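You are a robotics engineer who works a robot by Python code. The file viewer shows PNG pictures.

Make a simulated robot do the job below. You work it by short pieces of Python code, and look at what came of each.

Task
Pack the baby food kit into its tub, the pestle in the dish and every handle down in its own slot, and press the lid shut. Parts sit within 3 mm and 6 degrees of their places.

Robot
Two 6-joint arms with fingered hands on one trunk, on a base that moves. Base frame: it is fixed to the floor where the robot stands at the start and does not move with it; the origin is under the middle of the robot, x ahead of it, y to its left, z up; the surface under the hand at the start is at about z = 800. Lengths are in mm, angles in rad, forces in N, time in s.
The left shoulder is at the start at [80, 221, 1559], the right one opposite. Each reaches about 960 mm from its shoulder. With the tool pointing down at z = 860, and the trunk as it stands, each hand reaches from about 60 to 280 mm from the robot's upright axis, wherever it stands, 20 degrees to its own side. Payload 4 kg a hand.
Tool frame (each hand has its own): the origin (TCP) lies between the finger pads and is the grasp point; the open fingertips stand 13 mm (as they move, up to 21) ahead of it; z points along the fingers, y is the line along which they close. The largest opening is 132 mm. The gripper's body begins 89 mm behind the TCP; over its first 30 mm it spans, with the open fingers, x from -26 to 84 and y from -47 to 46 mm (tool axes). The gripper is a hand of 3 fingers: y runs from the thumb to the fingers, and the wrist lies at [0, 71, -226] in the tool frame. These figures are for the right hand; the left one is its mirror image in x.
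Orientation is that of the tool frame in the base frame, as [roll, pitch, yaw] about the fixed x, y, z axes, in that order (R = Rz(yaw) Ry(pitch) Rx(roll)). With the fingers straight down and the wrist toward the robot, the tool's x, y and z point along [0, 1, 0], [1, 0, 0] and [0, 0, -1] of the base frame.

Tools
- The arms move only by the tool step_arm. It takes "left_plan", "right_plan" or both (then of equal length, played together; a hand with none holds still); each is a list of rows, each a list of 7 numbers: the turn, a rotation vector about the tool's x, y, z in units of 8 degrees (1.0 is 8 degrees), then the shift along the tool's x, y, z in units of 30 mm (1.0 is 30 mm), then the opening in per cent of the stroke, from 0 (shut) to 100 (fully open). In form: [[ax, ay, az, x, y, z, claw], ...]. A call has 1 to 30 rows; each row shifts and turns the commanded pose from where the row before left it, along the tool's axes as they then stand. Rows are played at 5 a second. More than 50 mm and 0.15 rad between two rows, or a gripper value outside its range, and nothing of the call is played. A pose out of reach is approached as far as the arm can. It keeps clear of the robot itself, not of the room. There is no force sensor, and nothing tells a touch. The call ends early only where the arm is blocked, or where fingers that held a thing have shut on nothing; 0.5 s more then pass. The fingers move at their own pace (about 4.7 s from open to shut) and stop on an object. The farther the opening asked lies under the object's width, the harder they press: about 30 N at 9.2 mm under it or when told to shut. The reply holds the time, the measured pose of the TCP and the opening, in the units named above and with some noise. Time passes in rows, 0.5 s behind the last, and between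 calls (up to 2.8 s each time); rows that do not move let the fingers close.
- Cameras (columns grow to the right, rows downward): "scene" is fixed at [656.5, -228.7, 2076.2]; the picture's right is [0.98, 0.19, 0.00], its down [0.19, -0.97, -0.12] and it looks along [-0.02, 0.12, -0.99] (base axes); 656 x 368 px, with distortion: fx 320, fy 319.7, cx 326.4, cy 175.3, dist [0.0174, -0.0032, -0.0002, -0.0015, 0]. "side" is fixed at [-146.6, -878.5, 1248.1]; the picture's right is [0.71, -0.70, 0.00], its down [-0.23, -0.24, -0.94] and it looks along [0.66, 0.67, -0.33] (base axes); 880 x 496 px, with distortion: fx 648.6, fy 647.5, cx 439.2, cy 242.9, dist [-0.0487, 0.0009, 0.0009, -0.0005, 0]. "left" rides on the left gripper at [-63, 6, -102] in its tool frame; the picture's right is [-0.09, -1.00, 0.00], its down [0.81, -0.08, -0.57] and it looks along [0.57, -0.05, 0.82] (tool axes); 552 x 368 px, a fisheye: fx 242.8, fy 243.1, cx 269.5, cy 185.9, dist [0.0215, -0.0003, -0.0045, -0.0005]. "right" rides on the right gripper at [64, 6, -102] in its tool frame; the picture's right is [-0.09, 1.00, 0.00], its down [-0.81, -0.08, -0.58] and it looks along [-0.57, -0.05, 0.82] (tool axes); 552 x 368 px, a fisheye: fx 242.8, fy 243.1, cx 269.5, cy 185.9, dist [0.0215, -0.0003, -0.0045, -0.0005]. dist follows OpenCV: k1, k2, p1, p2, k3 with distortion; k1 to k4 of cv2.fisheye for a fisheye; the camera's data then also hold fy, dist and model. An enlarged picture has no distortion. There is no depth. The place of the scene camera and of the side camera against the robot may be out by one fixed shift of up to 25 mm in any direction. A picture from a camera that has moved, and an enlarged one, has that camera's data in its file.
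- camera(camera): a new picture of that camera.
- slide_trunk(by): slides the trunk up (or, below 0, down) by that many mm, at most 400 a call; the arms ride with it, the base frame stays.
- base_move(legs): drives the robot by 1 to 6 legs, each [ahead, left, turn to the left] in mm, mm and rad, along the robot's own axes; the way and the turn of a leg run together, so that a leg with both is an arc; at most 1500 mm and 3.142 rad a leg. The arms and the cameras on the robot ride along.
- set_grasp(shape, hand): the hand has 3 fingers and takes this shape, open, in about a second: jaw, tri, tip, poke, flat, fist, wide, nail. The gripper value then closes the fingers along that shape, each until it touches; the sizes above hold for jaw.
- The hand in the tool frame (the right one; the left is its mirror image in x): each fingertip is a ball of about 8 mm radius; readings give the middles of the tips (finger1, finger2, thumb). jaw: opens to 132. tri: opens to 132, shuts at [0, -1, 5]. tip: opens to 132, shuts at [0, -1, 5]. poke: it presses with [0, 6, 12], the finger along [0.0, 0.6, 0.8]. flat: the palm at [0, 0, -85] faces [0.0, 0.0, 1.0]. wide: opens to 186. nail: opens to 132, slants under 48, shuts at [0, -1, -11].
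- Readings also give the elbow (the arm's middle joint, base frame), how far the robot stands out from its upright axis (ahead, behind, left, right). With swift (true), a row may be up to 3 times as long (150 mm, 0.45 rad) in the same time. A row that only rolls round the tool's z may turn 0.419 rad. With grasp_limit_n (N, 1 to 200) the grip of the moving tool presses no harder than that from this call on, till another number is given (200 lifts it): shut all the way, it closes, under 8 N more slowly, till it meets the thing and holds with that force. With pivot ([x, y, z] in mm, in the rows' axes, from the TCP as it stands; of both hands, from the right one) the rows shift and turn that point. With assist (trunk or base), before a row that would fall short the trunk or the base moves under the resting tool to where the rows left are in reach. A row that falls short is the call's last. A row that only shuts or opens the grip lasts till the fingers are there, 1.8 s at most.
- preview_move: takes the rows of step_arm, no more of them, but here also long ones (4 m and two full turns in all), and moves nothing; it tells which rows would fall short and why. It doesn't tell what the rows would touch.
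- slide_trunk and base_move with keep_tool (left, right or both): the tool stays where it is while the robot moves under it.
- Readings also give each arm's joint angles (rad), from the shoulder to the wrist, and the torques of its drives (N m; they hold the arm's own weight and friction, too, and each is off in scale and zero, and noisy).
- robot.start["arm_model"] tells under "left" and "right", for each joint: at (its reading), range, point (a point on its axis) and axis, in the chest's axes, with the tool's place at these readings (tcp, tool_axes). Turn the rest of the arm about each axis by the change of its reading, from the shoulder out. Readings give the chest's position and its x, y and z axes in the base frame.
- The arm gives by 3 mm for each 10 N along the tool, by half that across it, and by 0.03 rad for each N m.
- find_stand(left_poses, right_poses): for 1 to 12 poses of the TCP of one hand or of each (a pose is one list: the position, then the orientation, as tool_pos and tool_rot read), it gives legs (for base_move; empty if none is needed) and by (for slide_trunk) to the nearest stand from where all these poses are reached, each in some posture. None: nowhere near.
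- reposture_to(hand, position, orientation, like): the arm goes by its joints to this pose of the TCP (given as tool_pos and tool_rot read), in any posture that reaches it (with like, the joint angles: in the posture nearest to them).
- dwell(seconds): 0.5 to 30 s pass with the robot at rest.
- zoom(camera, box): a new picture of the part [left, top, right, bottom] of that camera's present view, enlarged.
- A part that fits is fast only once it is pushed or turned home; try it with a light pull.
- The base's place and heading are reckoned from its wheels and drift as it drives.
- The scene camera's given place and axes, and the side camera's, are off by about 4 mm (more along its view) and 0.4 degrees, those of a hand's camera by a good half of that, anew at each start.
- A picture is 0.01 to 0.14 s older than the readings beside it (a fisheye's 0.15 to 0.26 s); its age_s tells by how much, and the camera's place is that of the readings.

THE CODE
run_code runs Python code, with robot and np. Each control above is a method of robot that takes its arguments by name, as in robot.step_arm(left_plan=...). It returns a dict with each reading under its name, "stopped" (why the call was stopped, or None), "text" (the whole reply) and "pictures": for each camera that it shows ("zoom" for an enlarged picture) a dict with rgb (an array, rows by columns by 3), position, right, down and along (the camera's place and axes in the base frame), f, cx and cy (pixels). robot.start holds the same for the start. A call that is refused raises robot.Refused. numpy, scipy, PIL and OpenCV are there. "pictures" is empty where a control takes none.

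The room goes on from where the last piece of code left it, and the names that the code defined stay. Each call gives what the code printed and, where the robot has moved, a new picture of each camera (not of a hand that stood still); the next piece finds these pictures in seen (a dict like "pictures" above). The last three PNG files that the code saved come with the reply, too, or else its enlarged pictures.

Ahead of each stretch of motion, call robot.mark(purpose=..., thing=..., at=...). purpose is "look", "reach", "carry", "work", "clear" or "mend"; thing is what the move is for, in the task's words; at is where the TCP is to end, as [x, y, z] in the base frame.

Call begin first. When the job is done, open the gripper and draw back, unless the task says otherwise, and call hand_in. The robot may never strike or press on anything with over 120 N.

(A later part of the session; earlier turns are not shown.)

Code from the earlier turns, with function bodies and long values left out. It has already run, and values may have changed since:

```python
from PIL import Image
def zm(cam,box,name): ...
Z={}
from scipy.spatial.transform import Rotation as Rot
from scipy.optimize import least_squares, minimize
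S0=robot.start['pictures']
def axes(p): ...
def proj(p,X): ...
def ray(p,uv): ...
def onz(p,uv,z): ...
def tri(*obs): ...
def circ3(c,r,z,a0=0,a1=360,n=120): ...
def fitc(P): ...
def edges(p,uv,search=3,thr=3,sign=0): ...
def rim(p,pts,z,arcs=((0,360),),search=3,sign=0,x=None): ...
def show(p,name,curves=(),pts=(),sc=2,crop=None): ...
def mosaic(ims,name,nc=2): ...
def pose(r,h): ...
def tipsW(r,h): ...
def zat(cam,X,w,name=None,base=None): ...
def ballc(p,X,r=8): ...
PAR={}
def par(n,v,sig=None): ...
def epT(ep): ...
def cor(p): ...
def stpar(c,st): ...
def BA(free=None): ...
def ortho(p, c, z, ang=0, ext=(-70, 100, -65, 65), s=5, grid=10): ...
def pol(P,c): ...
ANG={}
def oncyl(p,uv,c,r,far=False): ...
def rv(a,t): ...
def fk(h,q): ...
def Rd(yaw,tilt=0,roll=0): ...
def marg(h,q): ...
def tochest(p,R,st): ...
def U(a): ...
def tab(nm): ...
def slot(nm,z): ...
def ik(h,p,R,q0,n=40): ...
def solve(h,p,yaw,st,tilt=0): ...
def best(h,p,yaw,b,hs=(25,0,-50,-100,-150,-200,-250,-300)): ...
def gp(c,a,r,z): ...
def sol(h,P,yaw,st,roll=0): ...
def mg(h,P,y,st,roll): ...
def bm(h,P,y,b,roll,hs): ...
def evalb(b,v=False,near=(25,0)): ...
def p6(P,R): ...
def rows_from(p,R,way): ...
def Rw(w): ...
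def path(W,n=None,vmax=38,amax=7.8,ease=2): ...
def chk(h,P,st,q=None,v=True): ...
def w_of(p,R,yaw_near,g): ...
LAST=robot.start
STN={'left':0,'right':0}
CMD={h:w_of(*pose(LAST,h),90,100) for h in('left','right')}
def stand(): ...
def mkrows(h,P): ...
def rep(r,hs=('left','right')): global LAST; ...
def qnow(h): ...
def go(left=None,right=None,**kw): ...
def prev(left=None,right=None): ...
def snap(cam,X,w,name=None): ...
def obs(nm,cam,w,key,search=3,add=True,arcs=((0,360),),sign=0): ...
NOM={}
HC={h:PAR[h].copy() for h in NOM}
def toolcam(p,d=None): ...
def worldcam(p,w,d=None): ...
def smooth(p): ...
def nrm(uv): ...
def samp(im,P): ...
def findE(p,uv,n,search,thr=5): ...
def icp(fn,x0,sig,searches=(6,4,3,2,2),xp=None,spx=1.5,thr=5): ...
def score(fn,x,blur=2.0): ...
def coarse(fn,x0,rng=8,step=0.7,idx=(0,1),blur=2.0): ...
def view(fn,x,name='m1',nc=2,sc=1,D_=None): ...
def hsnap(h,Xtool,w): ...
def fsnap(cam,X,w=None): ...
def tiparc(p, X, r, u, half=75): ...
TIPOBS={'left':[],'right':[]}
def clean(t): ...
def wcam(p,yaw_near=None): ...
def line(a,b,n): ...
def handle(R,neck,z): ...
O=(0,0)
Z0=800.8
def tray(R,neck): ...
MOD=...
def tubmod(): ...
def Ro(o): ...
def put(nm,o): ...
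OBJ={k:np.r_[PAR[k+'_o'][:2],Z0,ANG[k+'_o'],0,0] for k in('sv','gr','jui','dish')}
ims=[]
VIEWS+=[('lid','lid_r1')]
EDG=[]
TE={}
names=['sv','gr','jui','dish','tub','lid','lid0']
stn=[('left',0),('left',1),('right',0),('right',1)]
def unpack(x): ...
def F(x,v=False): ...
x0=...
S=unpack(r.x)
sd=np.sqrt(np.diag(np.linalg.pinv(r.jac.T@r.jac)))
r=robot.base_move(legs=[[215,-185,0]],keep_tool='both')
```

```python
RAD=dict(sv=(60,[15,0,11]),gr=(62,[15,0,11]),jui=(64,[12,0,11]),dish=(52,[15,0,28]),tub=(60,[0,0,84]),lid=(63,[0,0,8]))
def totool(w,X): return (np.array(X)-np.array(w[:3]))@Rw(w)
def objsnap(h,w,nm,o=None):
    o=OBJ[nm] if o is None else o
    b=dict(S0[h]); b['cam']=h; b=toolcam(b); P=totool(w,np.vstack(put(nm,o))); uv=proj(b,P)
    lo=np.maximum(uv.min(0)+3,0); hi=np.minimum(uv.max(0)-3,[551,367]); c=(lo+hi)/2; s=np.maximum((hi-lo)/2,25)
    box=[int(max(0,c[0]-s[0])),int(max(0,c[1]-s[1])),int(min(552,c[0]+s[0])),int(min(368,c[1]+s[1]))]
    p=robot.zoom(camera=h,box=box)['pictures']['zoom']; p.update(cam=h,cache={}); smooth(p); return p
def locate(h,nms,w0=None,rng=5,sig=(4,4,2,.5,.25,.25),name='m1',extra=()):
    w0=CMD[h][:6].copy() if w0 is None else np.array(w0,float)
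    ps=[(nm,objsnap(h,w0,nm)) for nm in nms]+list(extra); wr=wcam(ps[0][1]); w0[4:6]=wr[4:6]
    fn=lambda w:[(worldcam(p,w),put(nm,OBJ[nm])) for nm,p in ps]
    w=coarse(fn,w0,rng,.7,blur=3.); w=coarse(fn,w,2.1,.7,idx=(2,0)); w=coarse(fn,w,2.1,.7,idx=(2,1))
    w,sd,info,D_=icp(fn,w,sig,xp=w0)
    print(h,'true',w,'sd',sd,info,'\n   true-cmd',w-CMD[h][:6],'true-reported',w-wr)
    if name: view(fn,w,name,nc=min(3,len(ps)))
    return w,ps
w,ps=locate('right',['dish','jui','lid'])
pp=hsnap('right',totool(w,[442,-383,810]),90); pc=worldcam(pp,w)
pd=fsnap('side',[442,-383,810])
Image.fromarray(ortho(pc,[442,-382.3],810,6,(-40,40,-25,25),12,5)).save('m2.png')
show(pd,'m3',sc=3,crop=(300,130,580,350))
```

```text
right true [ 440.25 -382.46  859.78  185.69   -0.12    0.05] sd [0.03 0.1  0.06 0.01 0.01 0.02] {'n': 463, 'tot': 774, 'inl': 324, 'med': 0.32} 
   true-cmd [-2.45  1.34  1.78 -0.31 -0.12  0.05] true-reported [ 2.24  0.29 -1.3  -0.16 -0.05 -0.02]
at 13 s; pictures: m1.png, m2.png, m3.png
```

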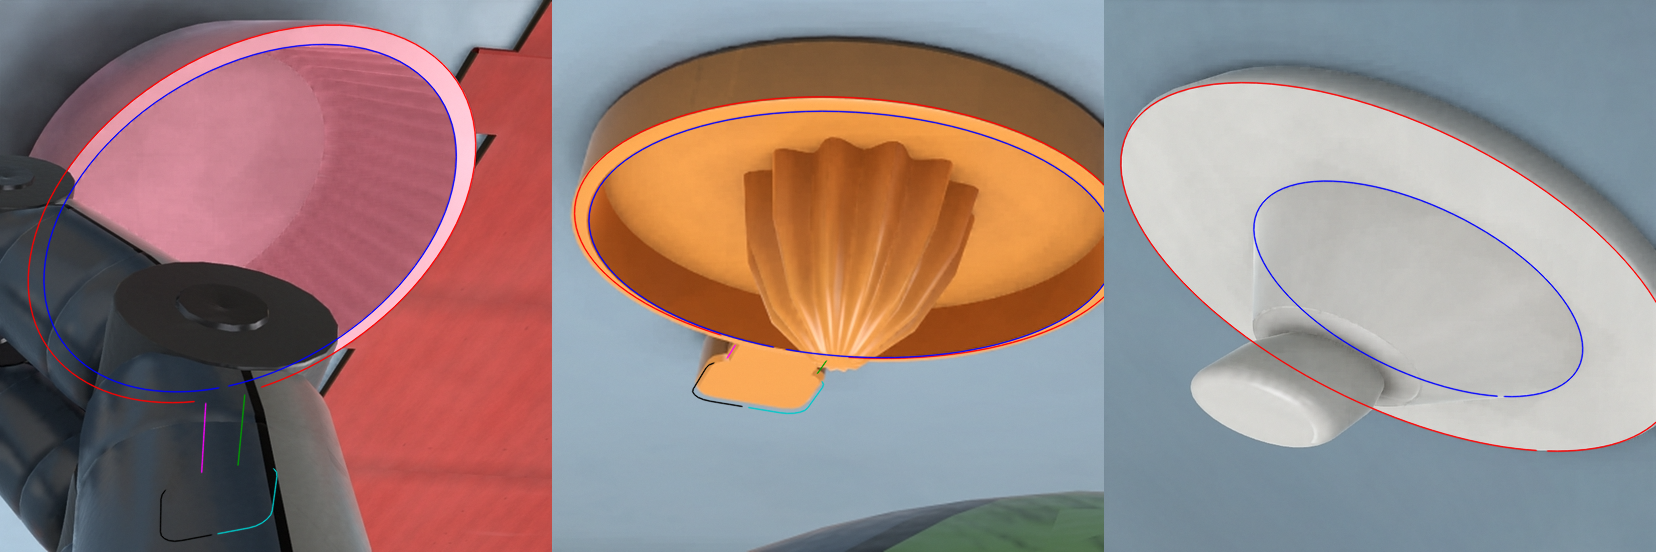

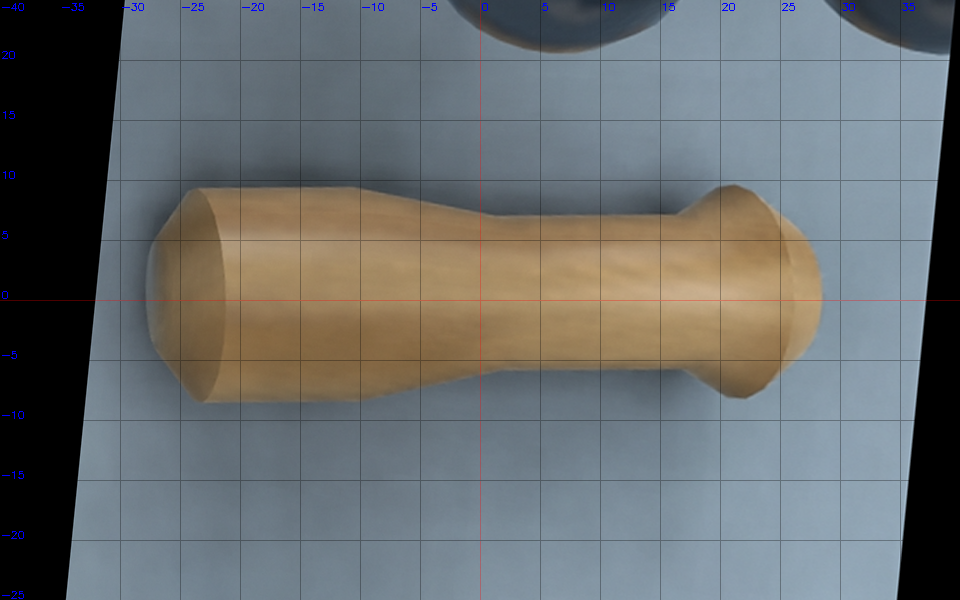

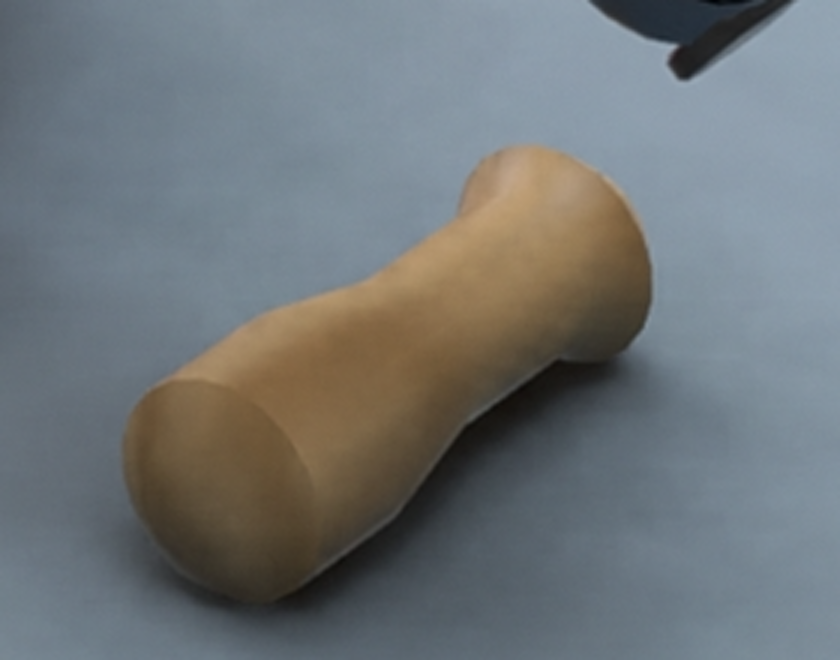

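```python
CMD['right'][:6]=w; wR=w.copy()
wL,ps=locate('left',['gr','sv'],name=None); CMD['left'][:6]=wL
ims=[]
for h,w in(('right',wR),('left',wL)):
    t=clean(LAST[h+'_fingertips'])@Rw(w).T+w[:3]; p=fsnap('side',t.mean(0)); print(t)
    ims.append(show(p,None,[ballc(p,t[0]),ballc(p,t[1]),ballc(p,t[2],8.65)],sc=3,crop=(240,130,640,350)))
mosaic(ims,'m1',1)
```

```text
left true [658.03 325.11 902.46 256.85  -0.02   0.1 ] sd [0.15 0.18 0.15 0.02 0.1  0.09] {'n': 434, 'tot': 574, 'inl': 307, 'med': 0.43} 
   true-cmd [-1.97  0.11  2.46 -0.15 -0.02  0.1 ] true-reported [-0.17 -2.84  0.5   0.03 -0.23 -0.08]
[[ 425.8  -358.38  854.44]
 [ 449.75 -356.7   854.59]
 [ 442.78 -407.74  855.5 ]]
[[622.89 345.64 897.7 ]
 [618.01 322.14 897.69]
 [697.67 315.85 898.13]]
at 13 s; pictures: m1.png
```

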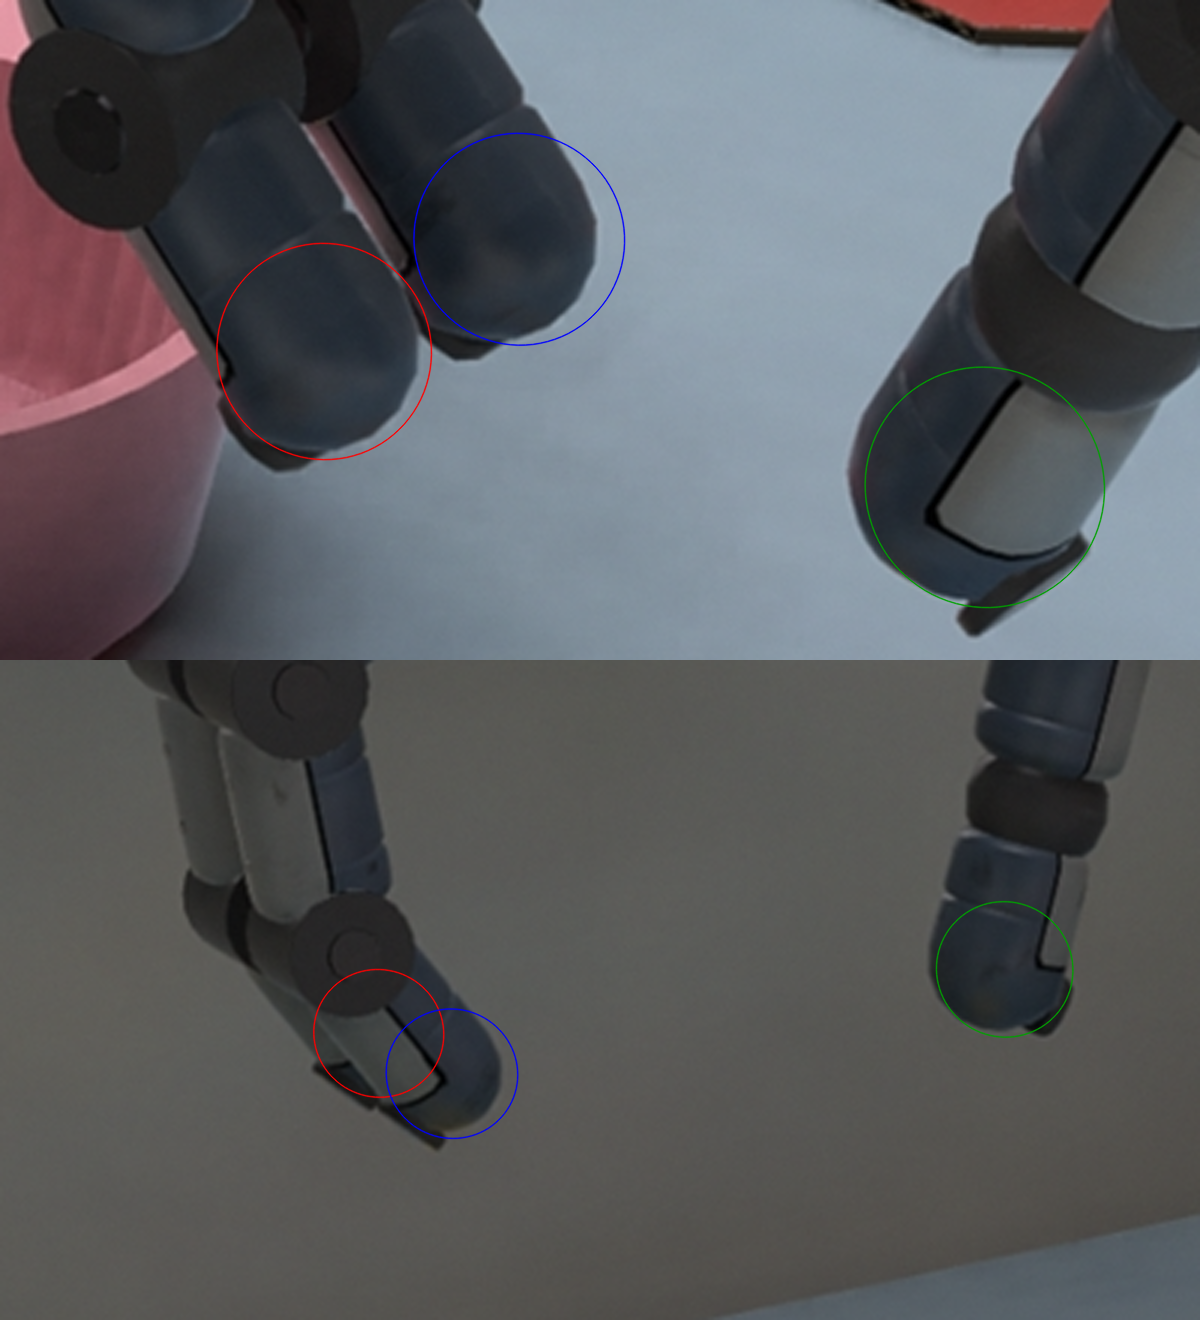

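```python
def hold(w,g,n=1): w=np.array(w,float).copy(); w[6]=g; return np.array([w]*n)
P=path([CMD['right'],[441.2,-381.9,816.4,186.2,0,0,24]],vmax=20)
P=np.vstack([P,hold(P[-1],24),hold(P[-1],0)])
robot.mark(purpose='reach',thing='pestle',at=[441.2,-381.9,816.4])
r=go(right=P,grasp_limit_n=10)
pd=fsnap('side',[442,-383,815]); pp=hsnap('right',[0,0,5],130)
```

```text
t 15.6 stopped None base [211.0, -182.9, -0.008] chest [214.6, -182.9, 1558.0]
  >> ["right joints allow a turn about the tool's z of: [3.142, -1.396]"]
right meas [ 438.7  -381.8   815.3   186.16    0.06    0.15   12.3 ] err [-2.5   0.1  -1.1  -0.04  0.06  0.15] 
   tips [[11.4, 13.8, 4.5], [-12.4, 12.9, 5.2], [-0.3, -14.8, 4.8]] q [-0.6, -0.468, 0.0, 1.651, -0.606, -1.562, -0.958] 
   tq [-0.24, -0.07, 2.25, 5.17, -0.27, -0.01, 0.19]
at 16 s; pictures: scene, right, side, 077_zoom.png, 078_zoom.png
```

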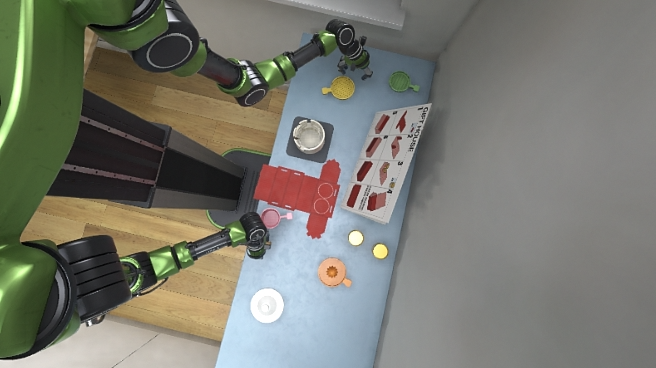

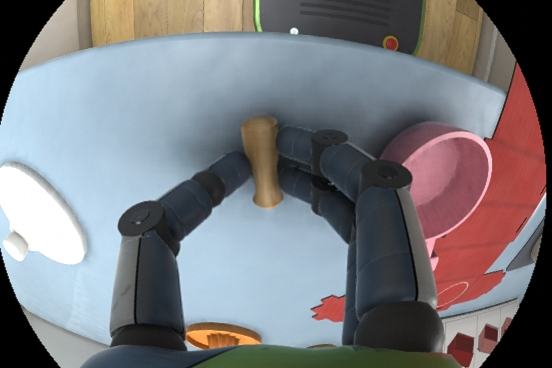

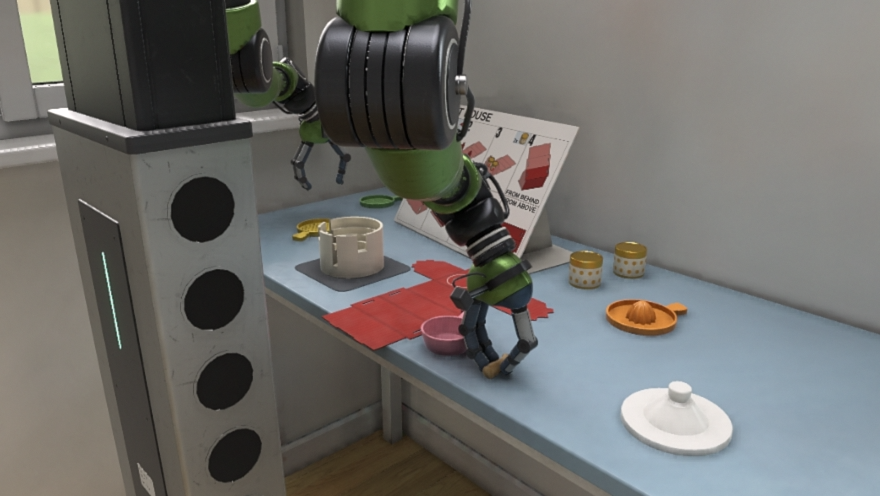

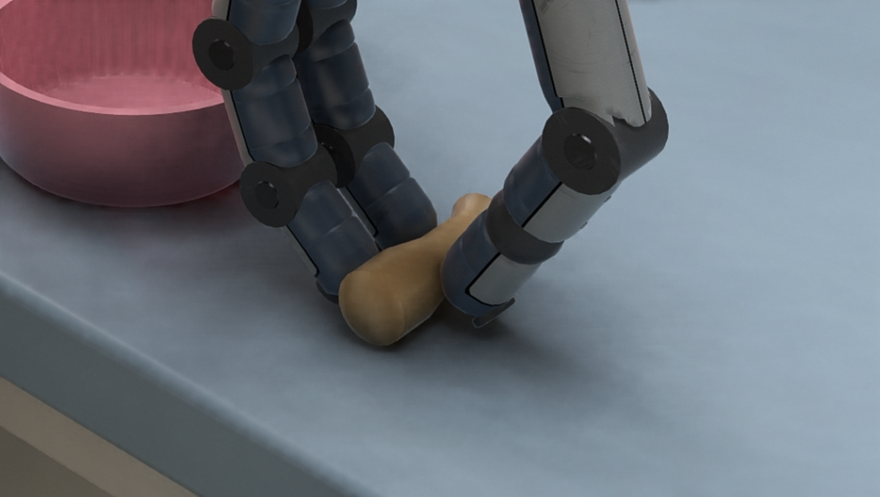

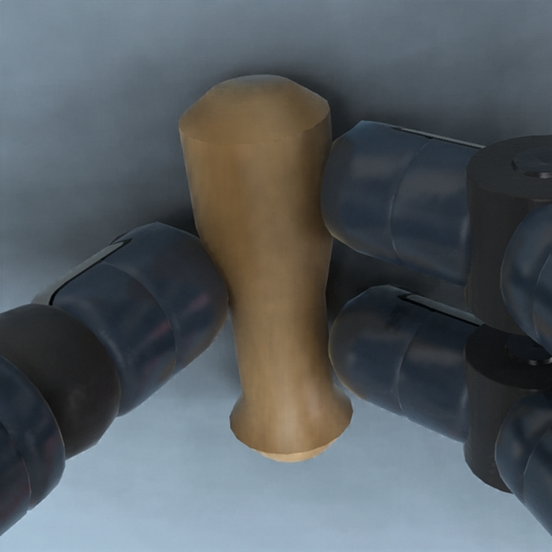

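```python
w,ps=locate('right',['dish','jui'],name=None)
def onx(p,uv,w,x):
    d=ray(p,uv)@Rw(w); o=totool(w,p['position']); return o+d*((x-o[0])/d[:,0])[:,None]
full=dict(seen['right']); full['cam']='right'; fw=worldcam(full,w)
for a,b in(((266,193),(328,135)),((216,52),(388,171)),((580,150),(139,215))):
    X,e=tri((pd,a),(fw,b)); print(totool(w,X),e)
print('thumb nail tip',onx(pd,(478,327),w,0),'thumb back',onx(pd,[(545,283),(585,228)],w,0))
print('pestle end',onx(pd,(372,310),w,24))
Image.fromarray(ortho(worldcam(pp,w),w,810.2,w[3],(-40,40,-25,25),12,5)).save('m2.png')
print('dish floor',[oncyl(cor(Z['dish_d']),(322,198),OBJ['dish'],r,1) for r in(29,30)],OBJ['dish'])
```

```text
right true [ 440.48 -380.47  815.75  186.1    -0.22   -0.06] sd [0.04 0.18 0.17 0.04 0.05 0.04] {'n': 273, 'tot': 554, 'inl': 229, 'med': 0.21} 
   true-cmd [-0.72  1.43 -0.65 -0.1  -0.22 -0.06] true-reported [ 1.82  0.79 -1.68 -0.16 -0.3  -0.21]
[ 21.66  28.81 -12.11] [0.08, 0.08]
[ 22.88  42.1  -43.79] [0.23, 0.23]
[ 10.74 -45.66 -43.53] [0.73, 0.73]
thumb nail tip [[  0.   -15.23  15.9 ]] thumb back [[  0.   -32.3   -1.82]
 [  0.   -41.84 -19.11]]
pestle end [[24.   -2.67  5.07]]
dish floor [array([ 45.58, 805.73]), array([ 45.55, 805.22])] [ 446.05 -281.65  801.75   17.51    0.      0.  ]
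at 16 s; pictures: m2.png
```

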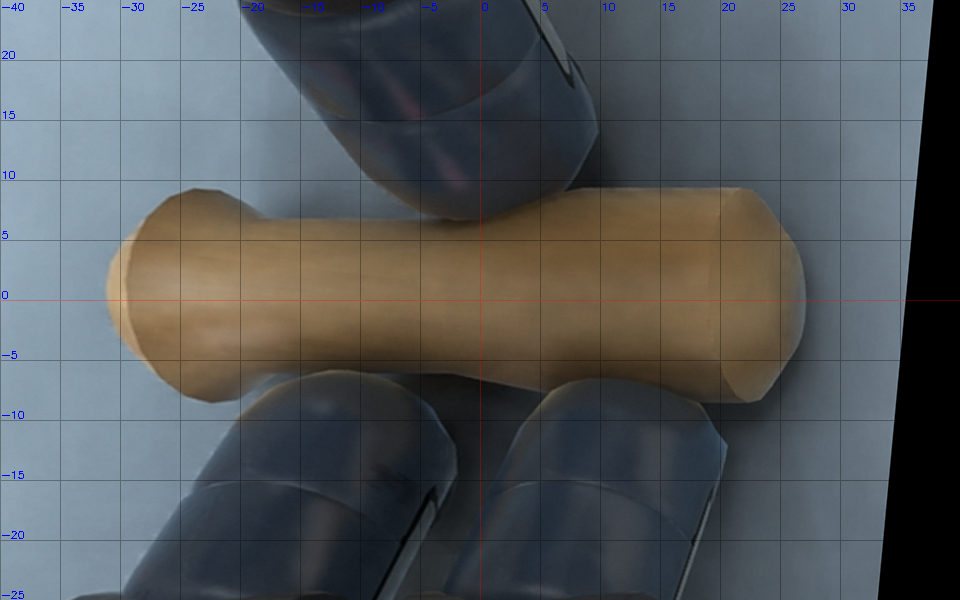

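```python
CMD['right'][:6]=w
yaw=OBJ['dish'][3]+270; tgt=OBJ['dish'][:3]+Rd(yaw)@[0.6,-2.5,0]
c=CMD['right']
P=path([c,[c[0],c[1]+8,848,200,0,0,0],[tgt[0]-2,tgt[1]-30,858,262,0,0,0],[tgt[0],tgt[1],848,yaw,0,0,0]],vmax=22,amax=7.5)
Q=chk('right',P,stand(),qnow('right')); t=robot.preview_move(right_plan=mkrows('right',P))['text']; print(t)
if t.startswith('every row'):
    robot.mark(purpose='carry',thing='pestle',at=[float(tgt[0]),float(tgt[1]),825])
    r=go(right=P)
    w,ps=locate('right',['dish'])
```

```text
right rows 16 worst (np.float64(0.46), 6, 0) end [0.57 2.  ] min j4 1.67 max step [0.04 0.03 0.06 0.05 0.08 0.14]
every row is in reach
right fingertips at the last pose, as now bent (base frame): [[438.0, -299.0, 843.0], [431.0, -276.0, 843.0], [461.0, -279.0, 844.0]]
t 19.4 stopped None base [211.0, -182.9, -0.008] chest [214.4, -183.0, 1558.0]
  >> ["right joints allow a turn about the tool's z of: [2.269, -0.175]"]
right meas [ 446.5  -283.4   848.7   287.46   -0.17    0.03   12.4 ] err [-2.11 -1.93  0.7  -0.04 -0.17  0.03] 
   tips [[11.4, 13.8, 4.5], [-12.4, 12.9, 5.2], [-0.3, -14.8, 4.8]] q [-0.855, -0.59, 0.0, 1.817, -0.555, -0.681, -2.255] 
   tq [-0.49, -1.26, 2.26, 5.85, -0.16, 0.73, 0.21]
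right true [ 448.12 -282.23  848.74  287.36   -0.21    0.07] sd [0.08 0.07 0.19 0.08 0.19 0.14] {'n': 206, 'tot': 280, 'inl': 180, 'med': 0.17} 
   true-cmd [-0.49 -0.76  0.74 -0.14 -0.21  0.07] true-reported [ 1.19  0.61 -0.72 -0.2   0.03  0.21]
at 19 s; pictures: scene, right, side, m1.png
```

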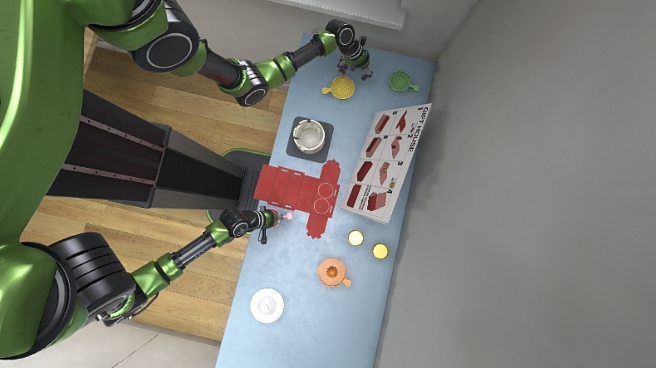

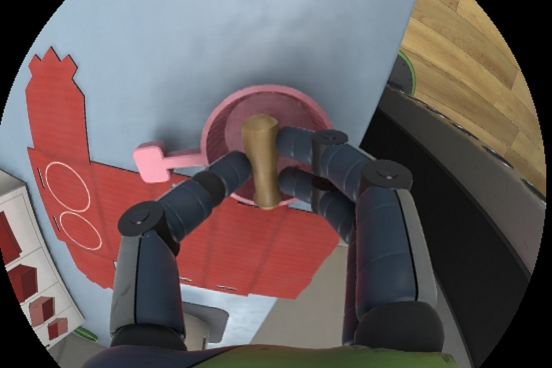

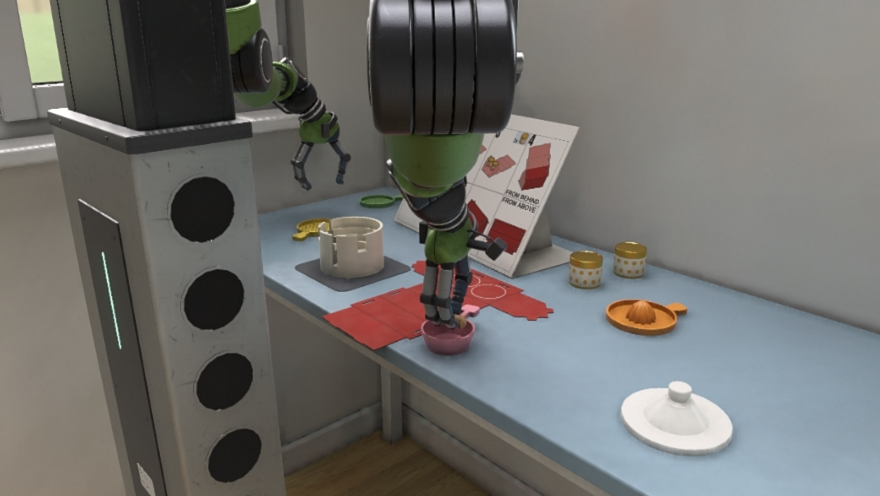

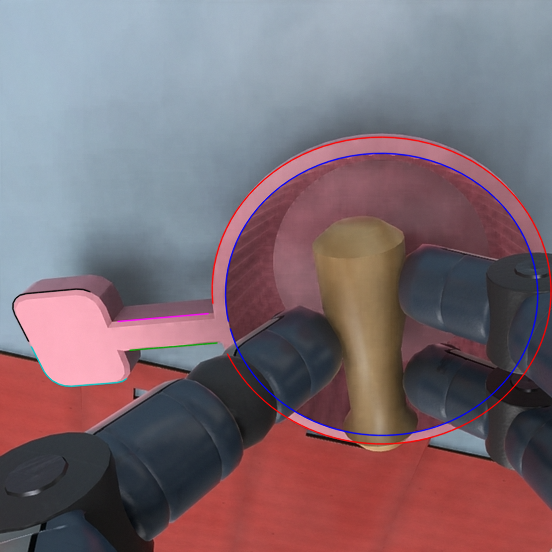

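```python
CMD['right'][:6]=w
P=path([CMD['right'],[tgt[0],tgt[1],825,yaw,0,0,0]],vmax=12)
P=np.vstack([P,hold(P[-1],0),hold(P[-1],15)])
robot.mark(purpose='carry',thing='pestle',at=[float(tgt[0]),float(tgt[1]),825])
r=go(right=P)
pp=hsnap('right',[0,0,5],160); pd=fsnap('side',OBJ['dish'][:3]+[20,5,25])
```

```text
t 21.8 stopped None base [211.0, -182.9, -0.008] chest [214.2, -182.9, 1558.0]
  >> ["right joints allow a turn about the tool's z of: [5.585, -0.175]"]
right meas [ 447.1  -281.6   826.6   287.52    0.23   -0.61   20.8 ] err [-1.51 -0.13  1.6   0.01  0.23 -0.61] 
   tips [[11.7, 17.2, 4.8], [-12.0, 17.1, 4.9], [-0.1, -18.5, 2.9]] q [-0.866, -0.553, 0.0, 1.73, -0.588, -0.654, -2.211] 
   tq [0.08, -2.08, 2.15, 4.87, 0.13, 0.52, 0.24]
at 22 s; pictures: scene, right, side, 087_zoom.png, 088_zoom.png
```

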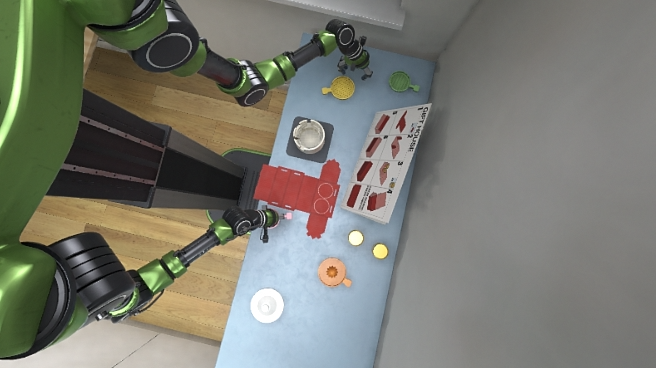

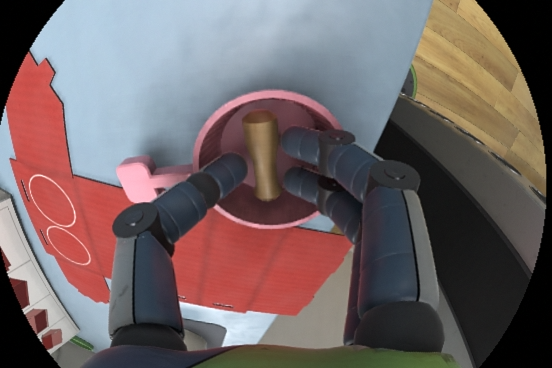

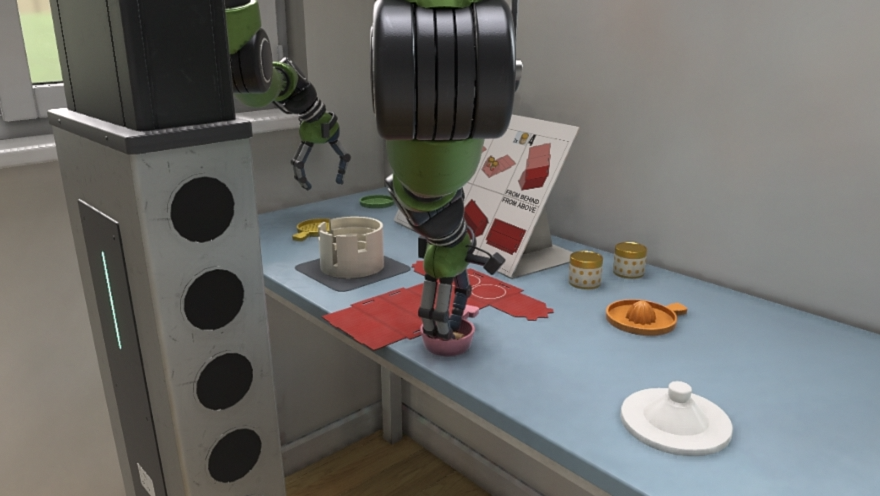

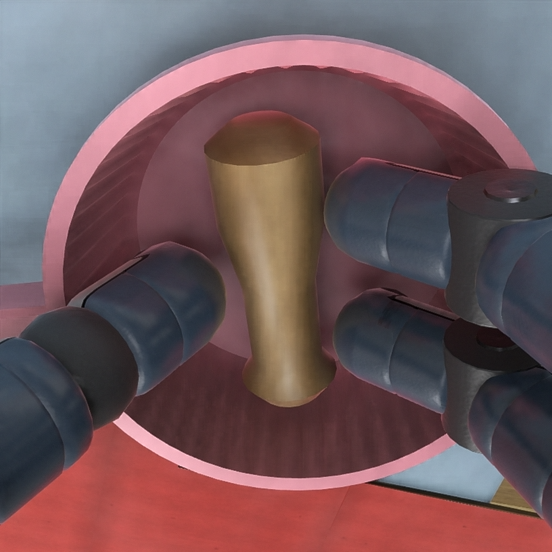

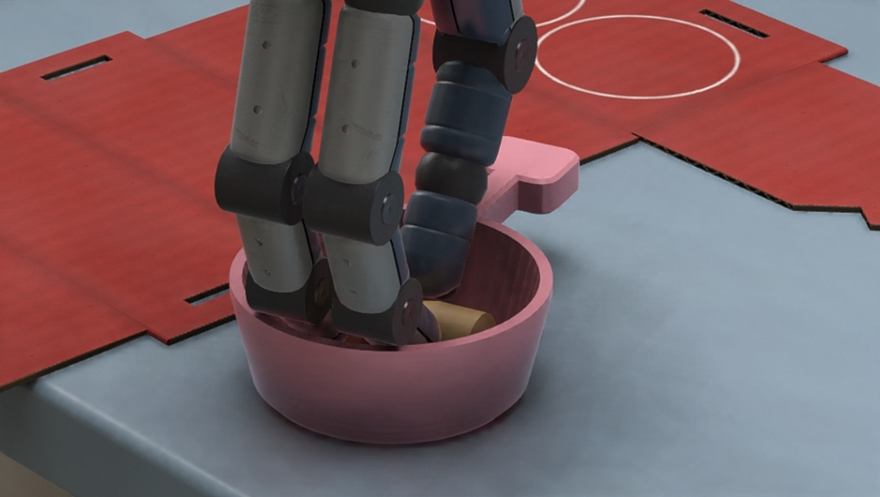

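```python
o=OBJ['dish']; g=o[:3]+60*U(o[3]); c=CMD['right'].copy()
P=path([c,[c[0]+2,c[1]+.5,845,yaw,0,-1,17],[*(o[:2]+30*U(o[3])[:2]),857,yaw,0,-4,36],[g[0],g[1],852,yaw,0,-6,49]],vmax=13)
Q=chk('right',P,stand(),qnow('right'))
robot.mark(purpose='reach',thing='dish',at=[float(g[0]),float(g[1]),831])
r=go(right=P)
def refit(nm,cams=('scene','side'),o0=None,sig=(3,3,.05,2,.02,.02),name='m2',rng=2,upd=True,thr=5):
    o0=OBJ[nm].copy() if o0 is None else np.array(o0,float)
    ps=[fsnap(c,o0[:3]+Ro(o0)@RAD[nm][1]) for c in cams]; fn=lambda x:[(p,put(nm,x)) for p in ps]
    x=coarse(fn,o0,rng,.5,blur=1.0); x,sd,info,D_=icp(fn,x,sig,(3,2,1.5,1.5),xp=o0,thr=thr); print(nm,'now',x,'change',x-o0,info)
    if upd: OBJ[nm]=x
    if name: view(fn,x,name)
    return x
refit('dish',('side',))
w,ps=locate('right',['dish'])
```

```text
right rows 9 worst (np.float64(0.31), 7, 8) end [0.31 7.  ] min j4 1.74 max step [0.04 0.03 0.04 0.07 0.03 0.1 ]
t 24.5 stopped None base [211.0, -182.9, -0.008] chest [214.7, -182.7, 1558.0]
  >> ["right joints allow a turn about the tool's z of: [2.094, -0.175]"]
right meas [ 503.2  -264.3   852.2   287.68    0.12   -6.34   63.3 ] err [-0.07 -0.69  0.2   0.17  0.12 -0.34] 
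   tips [[11.8, 40.2, 5.4], [-12.1, 40.3, 4.4], [-0.5, -40.3, 4.5]] q [-0.658, -0.412, 0.0, 1.749, -0.267, -0.798, -2.665] 
   tq [-0.1, 1.73, 2.12, 6.24, -0.02, 0.69, 0.19]
dish now [ 446.85 -281.78  801.75   17.39   -0.      0.  ] change [ 0.8  -0.13  0.   -0.12 -0.    0.  ] {'n': 258, 'tot': 280, 'inl': 239, 'med': 0.15}
right true [ 502.73 -262.66  851.56  287.54    0.15   -6.45] sd [0.07 0.13 0.2  0.09 0.19 0.13] {'n': 220, 'tot': 280, 'inl': 211, 'med': 0.14} 
   true-cmd [-0.54  0.94 -0.44  0.03  0.15 -0.45] true-reported [ 0.06  0.57 -0.02 -0.3  -0.03  0.1 ]
at 24 s; pictures: scene, right, side, m2.png, m1.png
```

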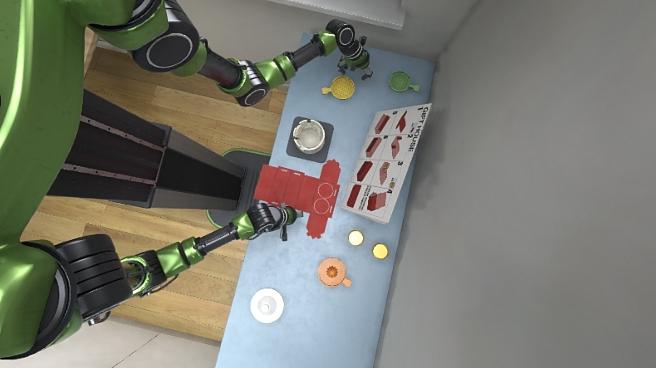

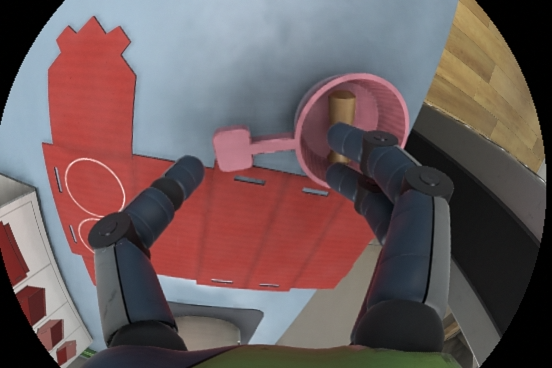

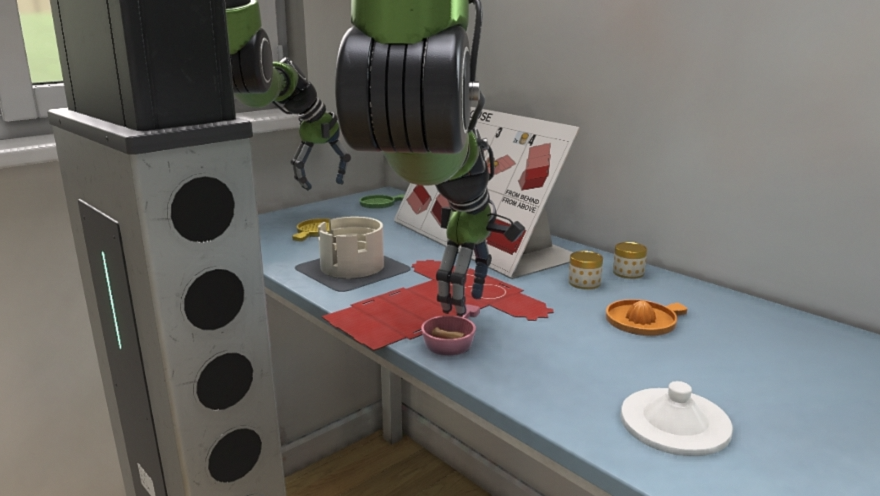

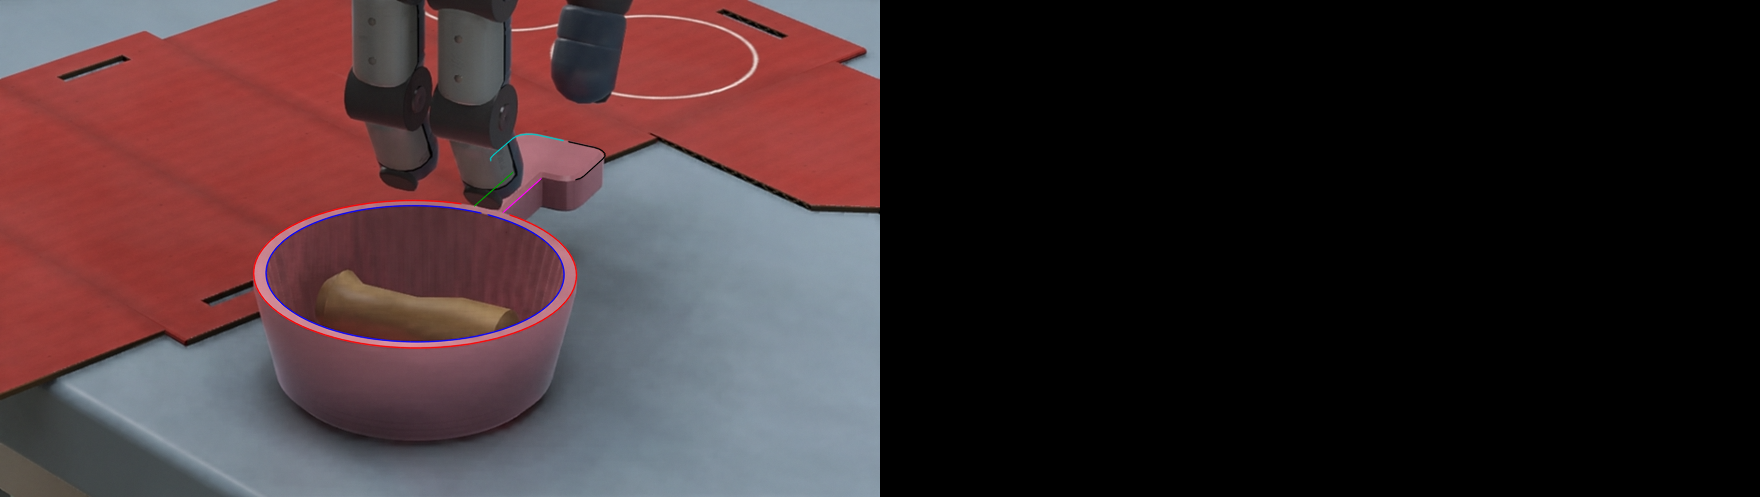

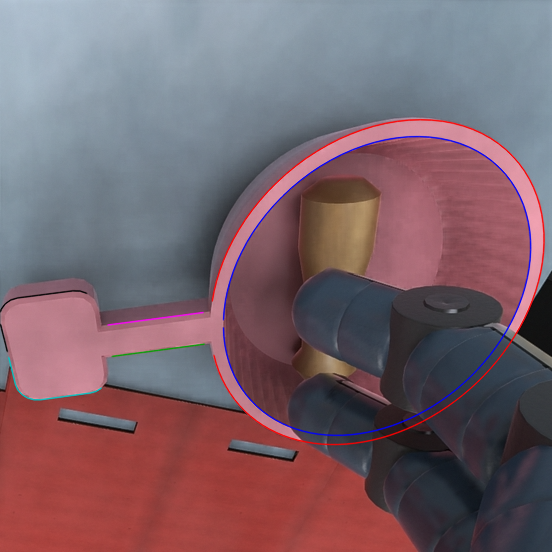

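```python
CMD['right'][:6]=w; o=OBJ['dish']; g=o[:3]+60*U(o[3]); yaw=o[3]+270
P=path([CMD['right'],[g[0],g[1],830.7,yaw,0,-6.2,47]],vmax=12)
P=np.vstack([P,hold(P[-1],47),hold(P[-1],0)])
robot.mark(purpose='reach',thing='dish',at=[float(g[0]),float(g[1]),831])
r=go(right=P,grasp_limit_n=15)
def o_of(p,R,near=0):
    a=Rot.from_matrix(R).as_euler('ZYX',degrees=True); a[0]+=360*np.round((near-a[0])/360); return np.r_[p,a]
def inhand(h,nm,w,o0,sig=(3,3,3,3,3,3),name='m1',rng=3):
    p=objsnap(h,w,nm,o0); q=worldcam(p,w); ps=[q,worldcam(hsnap(h,totool(w,o0[:3]+Ro(o0)@[62,0,RAD[nm][1][2]]),130),w)]
    fn=lambda x:[(k,put(nm,x)) for k in ps]
    x=coarse(fn,o0,rng,.5,blur=3.); x=coarse(fn,x,2,.5,idx=(2,0)); x=coarse(fn,x,2,.5,idx=(2,1)); x,sd,info,D_=icp(fn,x,sig,(8,6,4,3,2,2),xp=o0)
    print(nm,'seen at',x,'sd',sd,info,'\n   vs expected',x-o0)
    if name: view(fn,x,name)
    return x
x=inhand('right','dish',CMD['right'][:6],OBJ['dish'])
pd=fsnap('side',OBJ['dish'][:3]+[20,5,25]); show(pd,'m2',sc=1);
```

```text
t 27.3 stopped None base [211.0, -182.9, -0.008] chest [213.7, -183.0, 1558.5]
  >> ["right joints allow a turn about the tool's z of: [2.269, -0.175]"]
right meas [ 503.7  -265.2   830.    287.85    0.17   -6.51   48.  ] err [-0.4  -1.35 -0.7   0.46  0.17 -0.31] 
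   tips [[11.4, 31.9, 5.3], [-12.1, 32.2, 4.7], [0.8, -31.5, 3.0]] q [-0.649, -0.391, 0.0, 1.67, -0.278, -0.74, -2.653] 
   tq [-0.25, 2.36, 2.23, 6.1, 0.12, 0.68, 0.17]
dish seen at [ 447.17 -282.1   801.95   18.08   -0.69    0.23] sd [0.08 0.09 0.07 0.06 0.1  0.17] {'n': 322, 'tot': 560, 'inl': 304, 'med': 0.24} 
   vs expected [ 0.32 -0.32  0.2   0.69 -0.68  0.23]
at 27 s; pictures: scene, right, side, m1.png, m2.png
```

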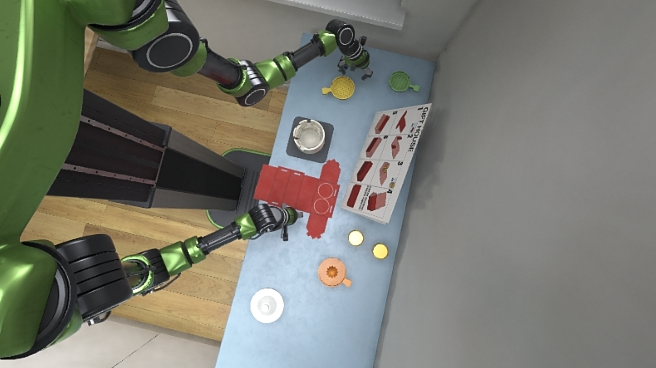

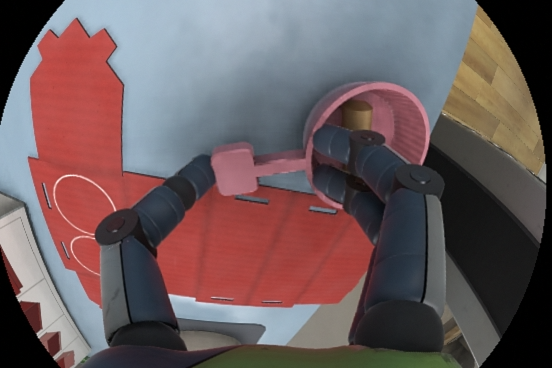

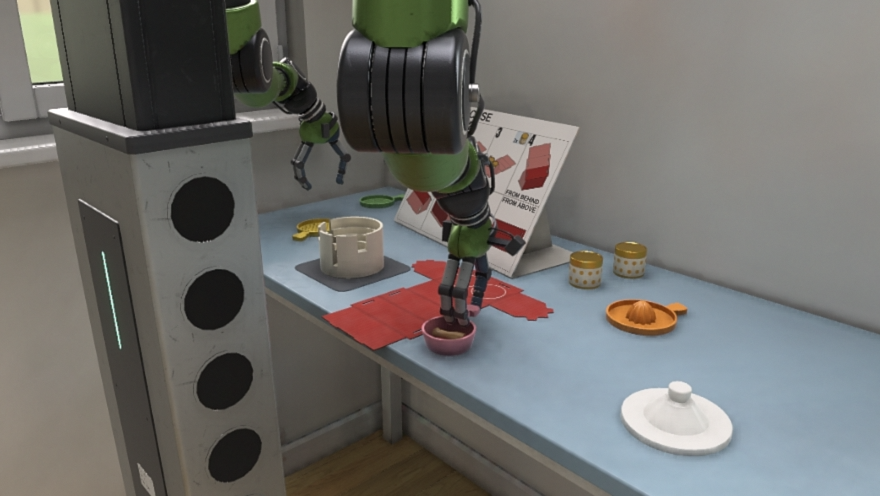

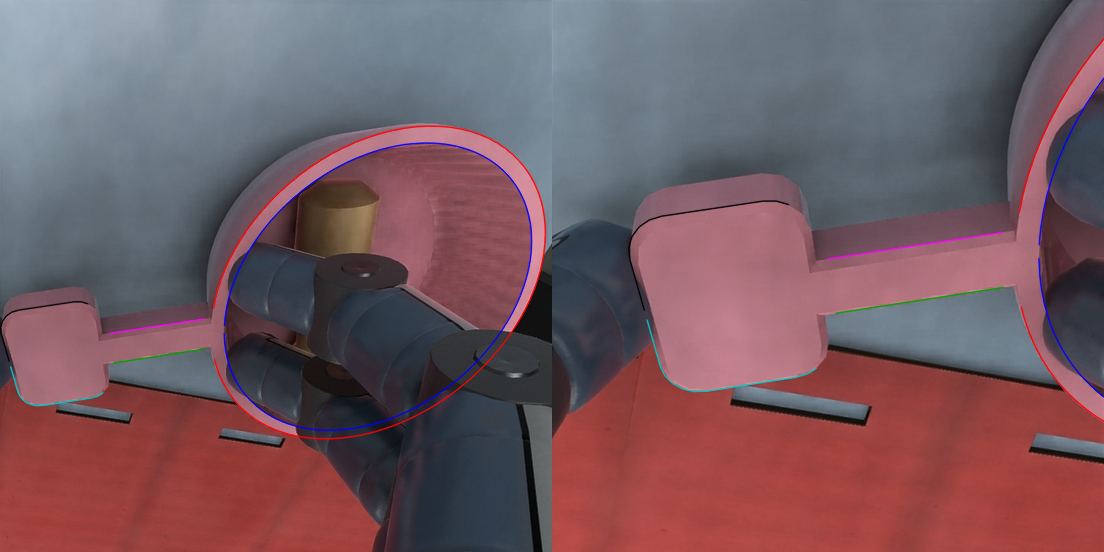

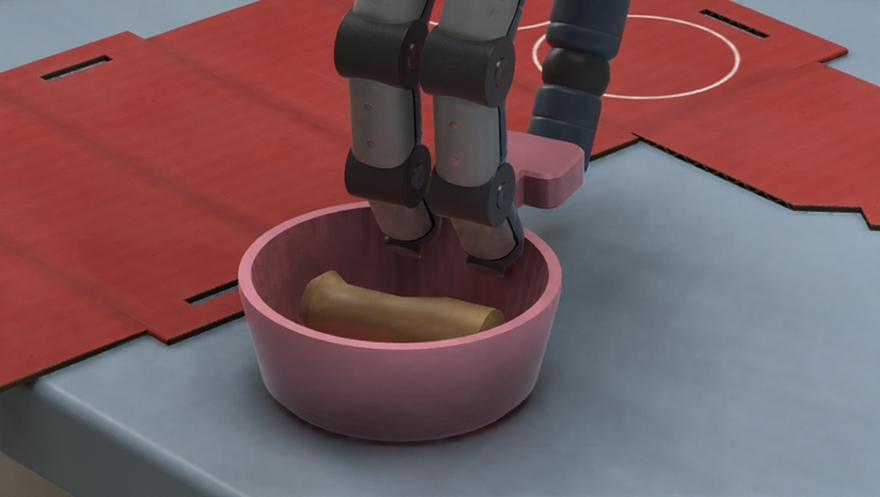

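```python
def ik(h,p,R,q0,n=40):
    q=np.array(q0,float)
    for it in range(n):
        x,Rc,P,A=fk(h,q); e=np.r_[(p-x)/300,Rot.from_matrix(R@Rc.T).as_rotvec()]
        if np.abs(e).max()<3e-4: return q,True
        Jm=np.vstack([np.cross(A,x-P).T/300,A.T]); dq=Jm.T@np.linalg.solve(Jm@Jm.T+(1e-5+.05*e@e)*np.eye(6),e)
        q=q+dq*min(1,0.3/np.abs(dq).max()); q[2]=max(q[2],0.17)
    return q,np.abs(e).max()<1e-3
def grip_of(w,o): return totool(w,o[:3]),Rw(w).T@Ro(o)
def tool_for(G,o,near,g=0):
    R=Ro(o)@G[1].T; return w_of(np.array(o[:3])-R@G[0],R,near,g)
def obj_at(G,w,near): return o_of(np.array(w[:3])+Rw(w)@G[0],Rw(w)@G[1],near)
refit('tub',name=None)
GD=grip_of(CMD['right'][:6],x); Tb=OBJ['tub']
def seat(z,da): return np.r_[OBJ['tub'][:2],z,OBJ['tub'][3]+da,0,0]
wh=tool_for(GD,seat(892,100),113); wp=tool_for(GD,seat(808.6,100),113); print(wh,wp)
for tr in(0,10,15,20,25):
    st=stand()+[0,0,tr,0]; c=CMD['right'].copy(); c[2]+=tr
    W=[c,[500,-245,858,268,0,-6.5,0],[472,-125,856,150,0,-9,0],[470,-70,915,112,0,-11,0],[475,-25,926,110,0,-9,0],wh]
    P=path(W,vmax=28); print(tr); Q=chk('right',P,st,qnow('right')); print((Q[:,4]+2.007)[-16:])
    Q=chk('right',path([wh,wp],vmax=10),st,Q[-1])
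```

```text
tub now [532.98  59.95 801.43 102.74   0.01   0.01] change [-0.07 -0.09 -0.    0.08  0.01  0.01] {'n': 566, 'tot': 566, 'inl': 556, 'med': 0.21}
[477.45  36.9  920.04 112.02   0.24  -6.88   0.  ] [477.45  36.9  836.64 112.02   0.24  -6.88   0.  ]
0
right rows 29 worst (np.float64(0.03), 6, 24) end [0.1 6. ] min j4 1.1 max step [0.05 0.08 0.12 0.08 0.11 0.19]
[0.18 0.13 0.1  0.08 0.06 0.06 0.05 0.05 0.04 0.03 0.03 0.03 0.04 0.06 0.09 0.1 ]
right rows 11 worst (np.float64(0.11), 6, 0) end [0.43 6.  ] min j4 0.61 max step [0.   0.02 0.07 0.   0.04 0.02]
10
right rows 29 worst (np.float64(0.05), 6, 24) end [0.14 6.  ] min j4 1.06 max step [0.05 0.08 0.12 0.08 0.1  0.2 ]
[0.21 0.16 0.13 0.11 0.09 0.09 0.09 0.08 0.07 0.06 0.06 0.05 0.06 0.09 0.12 0.14]
right rows 11 worst (np.float64(0.15), 6, 0) end [0.46 4.  ] min j4 0.5 max step [0.   0.03 0.08 0.   0.05 0.02]
15
right rows 29 worst (np.float64(0.07), 6, 24) end [0.15 6.  ] min j4 1.03 max step [0.05 0.09 0.12 0.08 0.09 0.2 ]
[0.22 0.18 0.15 0.12 0.11 0.11 0.1  0.09 0.08 0.08 0.08 0.07 0.08 0.11 0.13 0.15]
right rows 11 worst (np.float64(0.16), 6, 0) end [0.38 4.  ] min j4 0.42 max step [0.   0.03 0.09 0.   0.05 0.02]
20
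right rows 29 worst (np.float64(0.08), 6, 24) end [0.17 6.  ] min j4 1.01 max step [0.05 0.09 0.12 0.09 0.09 0.21]
[0.23 0.19 0.16 0.14 0.13 0.12 0.12 0.11 0.1  0.09 0.09 0.08 0.09 0.12 0.15 0.17]
right rows 11 worst (np.float64(0.18), 6, 0) end [0.24 4.  ] min j4 0.28 max step [0.   0.05 0.11 0.   0.06 0.02]
25
right rows 29 worst (np.float64(0.1), 6, 24) end [0.19 6.  ] min j4 0.99 max step [0.05 0.09 0.13 0.09 0.09 0.21]
[0.25 0.21 0.18 0.15 0.14 0.14 0.13 0.12 0.11 0.11 0.1  0.1  0.11 0.14 0.17 0.19]
right rows 11 worst (-9, 4, 9) end [0.14 4.  ] min j4 0.17 max step [0.   0.1  0.22 0.01 0.11 0.04]
at 27 s; pictures: 099_zoom.png, 100_zoom.png
```

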